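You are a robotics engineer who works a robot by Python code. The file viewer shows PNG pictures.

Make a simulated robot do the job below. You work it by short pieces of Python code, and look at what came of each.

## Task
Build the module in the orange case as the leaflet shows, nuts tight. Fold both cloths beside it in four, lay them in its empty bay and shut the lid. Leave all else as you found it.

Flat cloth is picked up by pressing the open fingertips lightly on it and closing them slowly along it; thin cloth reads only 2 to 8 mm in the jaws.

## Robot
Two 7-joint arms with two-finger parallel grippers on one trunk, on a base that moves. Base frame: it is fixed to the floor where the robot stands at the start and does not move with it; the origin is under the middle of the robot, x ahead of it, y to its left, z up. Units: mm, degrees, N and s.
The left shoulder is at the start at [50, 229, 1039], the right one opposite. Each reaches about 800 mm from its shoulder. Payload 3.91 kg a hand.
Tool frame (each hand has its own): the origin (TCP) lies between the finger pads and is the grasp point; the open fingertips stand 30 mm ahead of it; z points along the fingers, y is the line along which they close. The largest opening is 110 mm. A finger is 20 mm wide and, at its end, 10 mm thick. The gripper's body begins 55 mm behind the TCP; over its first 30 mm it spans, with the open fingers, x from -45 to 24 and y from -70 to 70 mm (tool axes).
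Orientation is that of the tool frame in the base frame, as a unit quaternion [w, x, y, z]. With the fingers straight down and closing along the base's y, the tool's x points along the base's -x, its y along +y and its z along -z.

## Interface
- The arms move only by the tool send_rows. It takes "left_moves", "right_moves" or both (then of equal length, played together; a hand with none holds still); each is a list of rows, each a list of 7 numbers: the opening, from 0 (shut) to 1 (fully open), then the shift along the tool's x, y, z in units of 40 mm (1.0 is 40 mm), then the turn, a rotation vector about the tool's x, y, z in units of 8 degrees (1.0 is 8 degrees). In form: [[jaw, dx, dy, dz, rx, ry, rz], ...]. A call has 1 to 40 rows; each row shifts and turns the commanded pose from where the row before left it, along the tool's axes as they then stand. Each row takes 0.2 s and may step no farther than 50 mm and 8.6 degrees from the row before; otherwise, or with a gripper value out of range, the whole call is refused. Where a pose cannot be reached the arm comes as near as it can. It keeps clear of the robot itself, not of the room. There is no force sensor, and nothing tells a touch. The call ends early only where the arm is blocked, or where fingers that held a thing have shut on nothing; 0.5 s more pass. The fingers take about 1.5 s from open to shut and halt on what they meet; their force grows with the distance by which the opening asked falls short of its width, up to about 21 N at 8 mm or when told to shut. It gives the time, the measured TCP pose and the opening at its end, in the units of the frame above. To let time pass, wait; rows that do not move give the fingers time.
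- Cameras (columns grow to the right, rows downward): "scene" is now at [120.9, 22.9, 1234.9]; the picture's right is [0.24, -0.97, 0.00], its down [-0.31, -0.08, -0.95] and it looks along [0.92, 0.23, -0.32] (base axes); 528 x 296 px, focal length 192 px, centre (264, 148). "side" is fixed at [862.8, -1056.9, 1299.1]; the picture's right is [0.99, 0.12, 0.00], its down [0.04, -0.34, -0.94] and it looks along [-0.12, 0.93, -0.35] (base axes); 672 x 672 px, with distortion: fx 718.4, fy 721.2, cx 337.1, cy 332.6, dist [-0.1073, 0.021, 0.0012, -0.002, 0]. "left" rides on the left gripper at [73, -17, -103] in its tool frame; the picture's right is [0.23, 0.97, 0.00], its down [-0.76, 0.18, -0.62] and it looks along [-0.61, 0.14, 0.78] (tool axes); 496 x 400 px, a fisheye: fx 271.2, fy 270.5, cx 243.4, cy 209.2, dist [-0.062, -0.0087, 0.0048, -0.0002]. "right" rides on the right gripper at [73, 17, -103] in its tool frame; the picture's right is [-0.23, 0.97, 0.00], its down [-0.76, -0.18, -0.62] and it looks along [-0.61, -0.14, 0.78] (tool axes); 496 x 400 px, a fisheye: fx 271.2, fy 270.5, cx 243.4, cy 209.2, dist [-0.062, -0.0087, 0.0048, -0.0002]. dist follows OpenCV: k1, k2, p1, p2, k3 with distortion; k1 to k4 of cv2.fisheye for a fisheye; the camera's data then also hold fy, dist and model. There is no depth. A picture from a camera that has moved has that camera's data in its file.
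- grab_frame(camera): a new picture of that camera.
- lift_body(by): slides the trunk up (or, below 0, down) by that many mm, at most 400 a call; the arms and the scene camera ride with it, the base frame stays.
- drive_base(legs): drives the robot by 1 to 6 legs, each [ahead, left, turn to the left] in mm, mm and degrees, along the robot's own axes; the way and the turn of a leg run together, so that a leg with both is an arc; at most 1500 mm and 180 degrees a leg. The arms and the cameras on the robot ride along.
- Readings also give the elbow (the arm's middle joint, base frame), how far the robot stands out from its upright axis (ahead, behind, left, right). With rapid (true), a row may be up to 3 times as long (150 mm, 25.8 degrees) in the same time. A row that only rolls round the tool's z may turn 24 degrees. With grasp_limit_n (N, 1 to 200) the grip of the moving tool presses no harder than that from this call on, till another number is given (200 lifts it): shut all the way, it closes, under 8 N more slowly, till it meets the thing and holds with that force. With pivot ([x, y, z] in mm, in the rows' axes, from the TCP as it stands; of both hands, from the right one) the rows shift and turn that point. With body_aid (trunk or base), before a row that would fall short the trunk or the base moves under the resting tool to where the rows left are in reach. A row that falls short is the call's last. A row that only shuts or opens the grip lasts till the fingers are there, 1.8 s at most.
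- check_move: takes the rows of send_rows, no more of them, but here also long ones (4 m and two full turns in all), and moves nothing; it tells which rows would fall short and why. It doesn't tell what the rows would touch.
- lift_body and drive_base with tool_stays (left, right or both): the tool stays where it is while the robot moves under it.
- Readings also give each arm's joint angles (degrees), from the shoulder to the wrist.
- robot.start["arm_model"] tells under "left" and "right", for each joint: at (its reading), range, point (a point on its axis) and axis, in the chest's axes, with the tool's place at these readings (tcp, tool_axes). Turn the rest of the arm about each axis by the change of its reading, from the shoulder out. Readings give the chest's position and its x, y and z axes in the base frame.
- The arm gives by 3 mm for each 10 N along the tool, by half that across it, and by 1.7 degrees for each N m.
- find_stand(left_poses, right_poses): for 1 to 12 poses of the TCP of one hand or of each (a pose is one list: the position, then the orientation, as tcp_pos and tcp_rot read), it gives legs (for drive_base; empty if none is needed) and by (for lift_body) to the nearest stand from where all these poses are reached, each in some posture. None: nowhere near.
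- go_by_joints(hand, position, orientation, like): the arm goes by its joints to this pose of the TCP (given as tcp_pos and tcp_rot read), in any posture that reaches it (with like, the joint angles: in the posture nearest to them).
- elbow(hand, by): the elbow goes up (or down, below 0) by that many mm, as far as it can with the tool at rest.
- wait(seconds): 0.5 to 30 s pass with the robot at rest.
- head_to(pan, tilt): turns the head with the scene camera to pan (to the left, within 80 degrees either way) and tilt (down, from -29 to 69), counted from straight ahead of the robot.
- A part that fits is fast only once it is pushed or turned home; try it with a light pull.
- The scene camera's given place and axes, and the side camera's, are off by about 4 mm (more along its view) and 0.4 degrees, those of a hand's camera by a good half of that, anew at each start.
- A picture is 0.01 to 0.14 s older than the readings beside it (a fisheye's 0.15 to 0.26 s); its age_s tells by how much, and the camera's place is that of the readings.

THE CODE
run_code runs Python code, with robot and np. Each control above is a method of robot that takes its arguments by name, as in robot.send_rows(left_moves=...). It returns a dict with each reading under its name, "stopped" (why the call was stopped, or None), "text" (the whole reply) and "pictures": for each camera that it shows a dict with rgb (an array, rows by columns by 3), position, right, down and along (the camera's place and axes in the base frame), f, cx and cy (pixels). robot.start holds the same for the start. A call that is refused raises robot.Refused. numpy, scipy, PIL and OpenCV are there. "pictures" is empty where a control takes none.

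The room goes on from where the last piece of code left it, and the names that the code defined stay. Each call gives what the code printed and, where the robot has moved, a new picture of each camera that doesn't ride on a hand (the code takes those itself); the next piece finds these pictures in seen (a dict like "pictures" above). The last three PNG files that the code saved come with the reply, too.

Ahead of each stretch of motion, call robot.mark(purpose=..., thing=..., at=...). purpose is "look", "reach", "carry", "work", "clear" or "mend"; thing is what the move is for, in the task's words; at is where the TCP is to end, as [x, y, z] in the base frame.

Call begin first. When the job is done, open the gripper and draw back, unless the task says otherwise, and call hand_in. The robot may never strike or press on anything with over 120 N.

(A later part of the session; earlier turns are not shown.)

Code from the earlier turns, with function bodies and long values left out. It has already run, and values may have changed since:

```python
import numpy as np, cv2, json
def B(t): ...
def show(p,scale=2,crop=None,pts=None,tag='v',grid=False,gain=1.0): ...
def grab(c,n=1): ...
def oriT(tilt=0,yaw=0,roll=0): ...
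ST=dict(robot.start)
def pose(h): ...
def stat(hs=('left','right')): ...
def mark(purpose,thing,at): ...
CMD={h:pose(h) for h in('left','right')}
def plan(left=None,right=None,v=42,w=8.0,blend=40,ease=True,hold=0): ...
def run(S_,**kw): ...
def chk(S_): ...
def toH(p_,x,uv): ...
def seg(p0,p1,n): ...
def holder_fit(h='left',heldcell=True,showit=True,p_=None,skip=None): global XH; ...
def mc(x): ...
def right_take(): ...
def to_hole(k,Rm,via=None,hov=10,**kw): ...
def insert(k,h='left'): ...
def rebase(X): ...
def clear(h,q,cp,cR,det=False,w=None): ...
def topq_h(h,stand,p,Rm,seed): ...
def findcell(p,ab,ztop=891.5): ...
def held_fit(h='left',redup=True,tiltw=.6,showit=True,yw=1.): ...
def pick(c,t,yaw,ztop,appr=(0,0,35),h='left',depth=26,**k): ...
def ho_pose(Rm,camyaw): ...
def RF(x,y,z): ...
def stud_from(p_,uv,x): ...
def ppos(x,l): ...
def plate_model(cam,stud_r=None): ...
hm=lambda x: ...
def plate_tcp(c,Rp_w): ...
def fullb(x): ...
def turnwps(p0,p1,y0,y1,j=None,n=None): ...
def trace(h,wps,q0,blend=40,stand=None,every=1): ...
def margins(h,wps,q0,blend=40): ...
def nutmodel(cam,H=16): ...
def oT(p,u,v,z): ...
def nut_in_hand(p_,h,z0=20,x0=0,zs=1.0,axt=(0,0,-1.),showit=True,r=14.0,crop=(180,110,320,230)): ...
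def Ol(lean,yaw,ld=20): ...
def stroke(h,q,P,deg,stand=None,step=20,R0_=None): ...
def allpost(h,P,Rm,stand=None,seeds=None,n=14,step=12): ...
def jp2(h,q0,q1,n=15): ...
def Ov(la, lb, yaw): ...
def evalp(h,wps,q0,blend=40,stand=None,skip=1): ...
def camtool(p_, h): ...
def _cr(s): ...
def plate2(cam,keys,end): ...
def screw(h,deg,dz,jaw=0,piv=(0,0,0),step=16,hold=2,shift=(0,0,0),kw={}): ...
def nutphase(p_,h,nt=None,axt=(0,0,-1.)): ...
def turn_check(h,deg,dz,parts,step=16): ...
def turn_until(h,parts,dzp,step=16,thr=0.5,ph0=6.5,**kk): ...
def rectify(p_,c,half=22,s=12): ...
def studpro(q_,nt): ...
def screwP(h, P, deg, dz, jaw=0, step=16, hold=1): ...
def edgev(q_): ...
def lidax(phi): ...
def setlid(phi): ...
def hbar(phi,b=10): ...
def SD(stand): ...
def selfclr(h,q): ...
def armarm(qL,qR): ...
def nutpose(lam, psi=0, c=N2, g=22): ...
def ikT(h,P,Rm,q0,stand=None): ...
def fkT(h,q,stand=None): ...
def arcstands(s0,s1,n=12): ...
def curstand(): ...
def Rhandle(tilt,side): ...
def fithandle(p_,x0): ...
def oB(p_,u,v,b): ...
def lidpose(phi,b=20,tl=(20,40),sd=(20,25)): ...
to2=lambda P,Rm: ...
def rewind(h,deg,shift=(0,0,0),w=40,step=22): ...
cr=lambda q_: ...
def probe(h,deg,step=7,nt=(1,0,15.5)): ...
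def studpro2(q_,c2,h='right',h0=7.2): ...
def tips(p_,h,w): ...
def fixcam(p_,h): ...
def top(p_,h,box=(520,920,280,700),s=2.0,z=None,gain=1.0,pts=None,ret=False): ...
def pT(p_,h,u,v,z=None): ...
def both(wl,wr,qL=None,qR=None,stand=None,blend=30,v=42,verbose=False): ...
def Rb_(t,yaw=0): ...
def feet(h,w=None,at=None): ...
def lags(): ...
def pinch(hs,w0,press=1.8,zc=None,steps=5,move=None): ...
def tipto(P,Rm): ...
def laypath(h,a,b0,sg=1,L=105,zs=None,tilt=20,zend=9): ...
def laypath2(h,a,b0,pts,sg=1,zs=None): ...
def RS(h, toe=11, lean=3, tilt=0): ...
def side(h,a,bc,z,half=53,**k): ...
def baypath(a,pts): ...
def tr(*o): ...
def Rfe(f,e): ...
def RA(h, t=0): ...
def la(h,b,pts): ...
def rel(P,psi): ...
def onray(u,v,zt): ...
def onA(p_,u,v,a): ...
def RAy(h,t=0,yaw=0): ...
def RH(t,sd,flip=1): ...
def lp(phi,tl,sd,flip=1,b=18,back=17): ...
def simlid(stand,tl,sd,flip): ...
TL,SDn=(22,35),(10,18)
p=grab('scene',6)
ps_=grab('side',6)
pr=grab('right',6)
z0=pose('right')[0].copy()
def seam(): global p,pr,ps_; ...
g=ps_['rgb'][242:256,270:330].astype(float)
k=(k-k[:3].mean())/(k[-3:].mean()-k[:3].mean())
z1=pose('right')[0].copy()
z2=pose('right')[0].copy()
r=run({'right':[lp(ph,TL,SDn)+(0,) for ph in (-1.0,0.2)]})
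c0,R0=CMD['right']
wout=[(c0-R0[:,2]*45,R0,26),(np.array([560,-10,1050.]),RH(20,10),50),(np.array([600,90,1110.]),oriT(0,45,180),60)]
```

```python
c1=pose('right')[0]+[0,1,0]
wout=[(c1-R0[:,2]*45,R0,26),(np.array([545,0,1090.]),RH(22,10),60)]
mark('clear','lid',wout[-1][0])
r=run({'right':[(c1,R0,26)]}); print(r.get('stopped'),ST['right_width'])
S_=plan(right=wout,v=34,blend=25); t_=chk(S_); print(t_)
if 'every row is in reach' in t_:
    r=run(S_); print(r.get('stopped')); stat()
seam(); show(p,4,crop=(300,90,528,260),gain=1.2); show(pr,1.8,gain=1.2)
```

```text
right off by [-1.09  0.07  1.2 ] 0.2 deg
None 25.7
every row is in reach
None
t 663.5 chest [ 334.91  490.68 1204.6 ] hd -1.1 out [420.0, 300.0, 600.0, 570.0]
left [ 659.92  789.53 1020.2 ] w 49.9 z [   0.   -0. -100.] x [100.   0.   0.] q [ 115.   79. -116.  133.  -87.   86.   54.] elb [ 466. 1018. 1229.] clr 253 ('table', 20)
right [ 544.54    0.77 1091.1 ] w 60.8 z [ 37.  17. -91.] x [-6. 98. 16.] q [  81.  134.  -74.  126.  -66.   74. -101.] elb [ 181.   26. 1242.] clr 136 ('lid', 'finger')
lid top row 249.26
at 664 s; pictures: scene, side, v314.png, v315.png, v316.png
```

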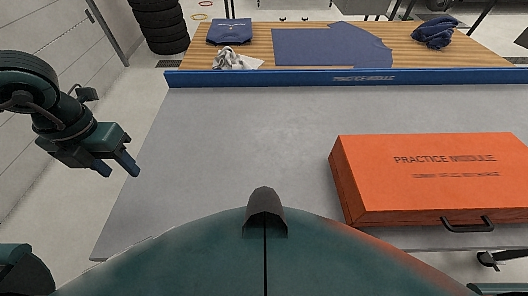

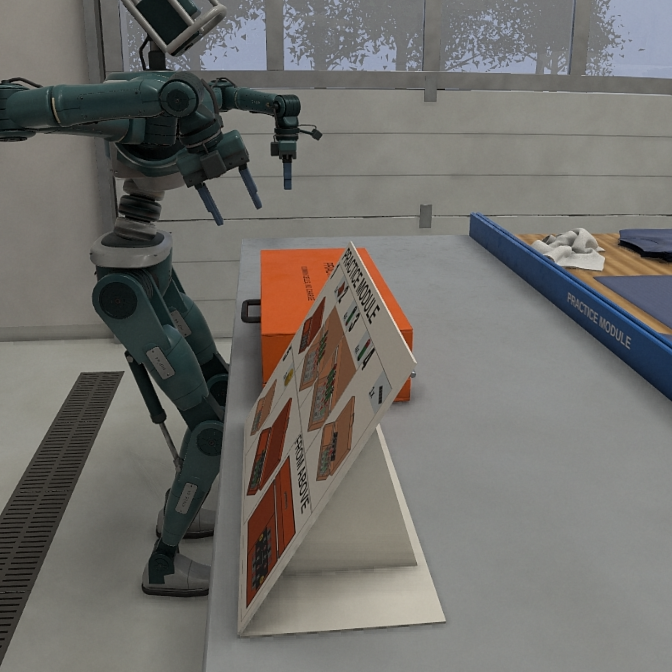

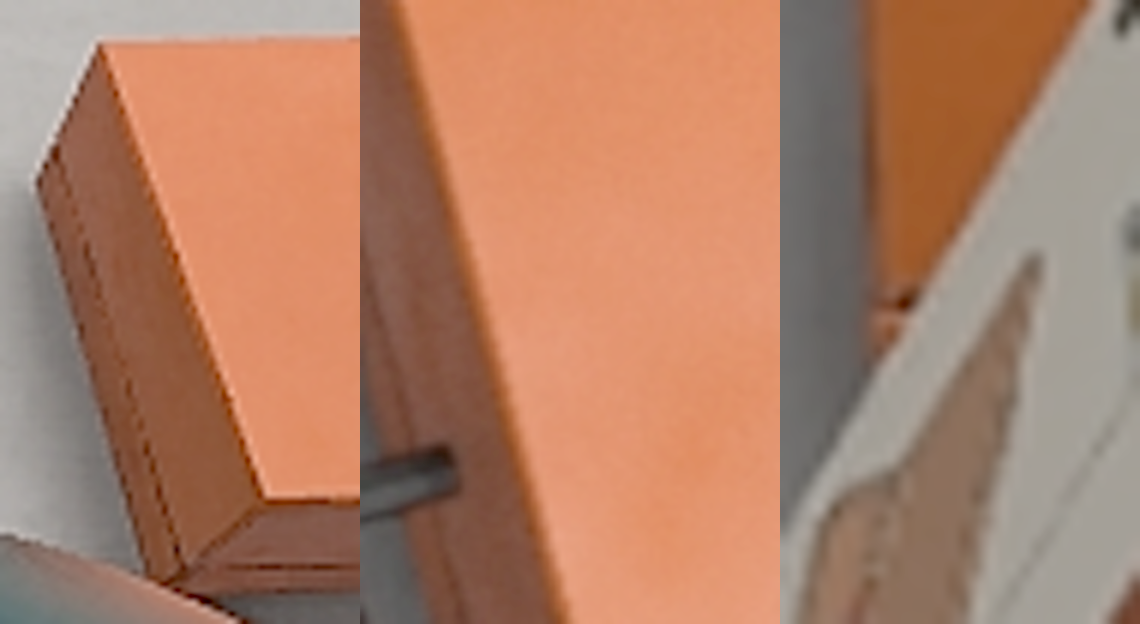

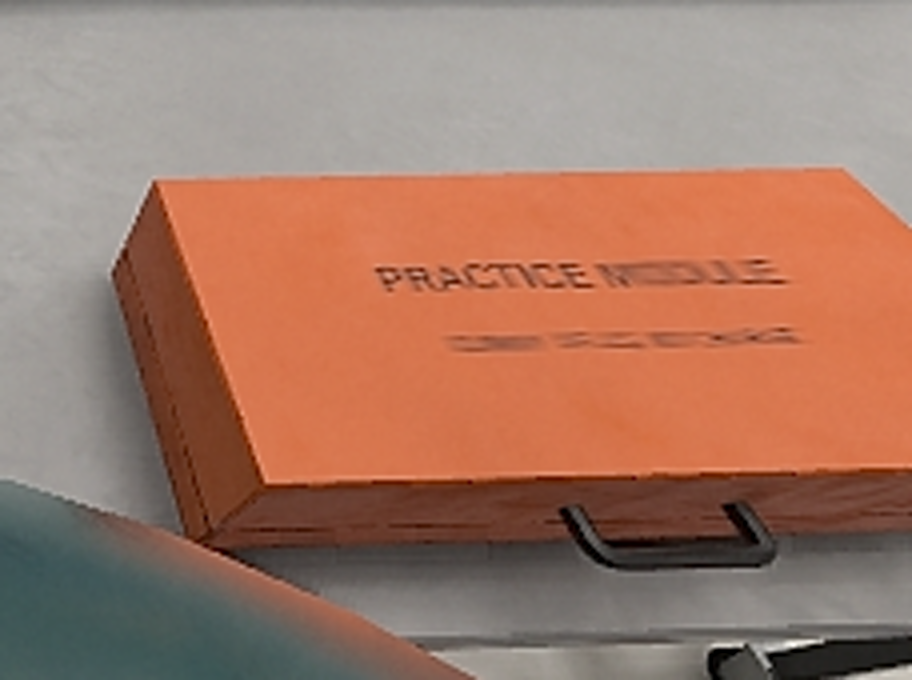

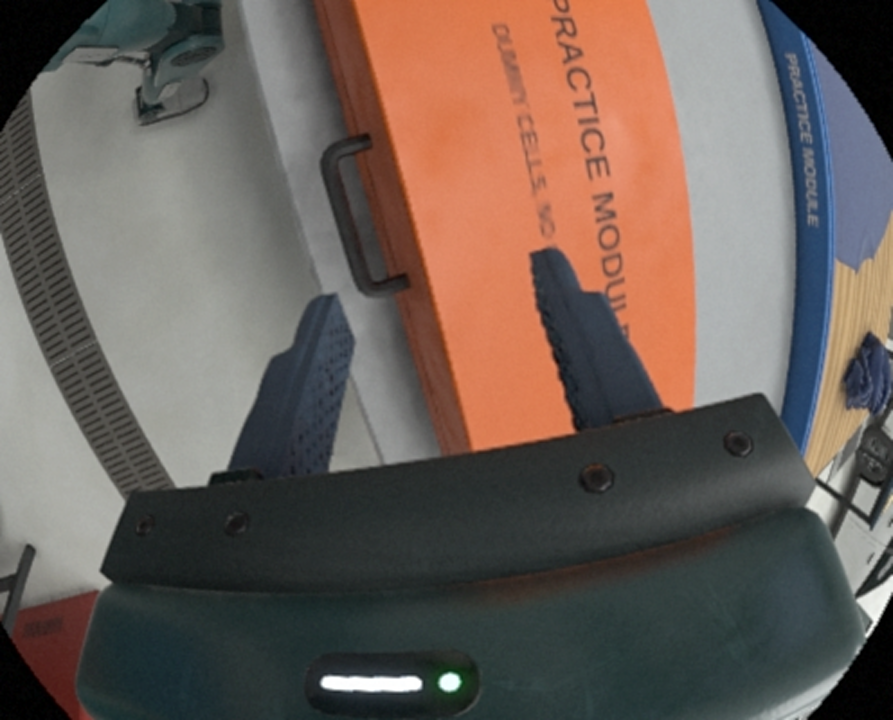

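Request:
hand_in()

```text
Handed in.
```

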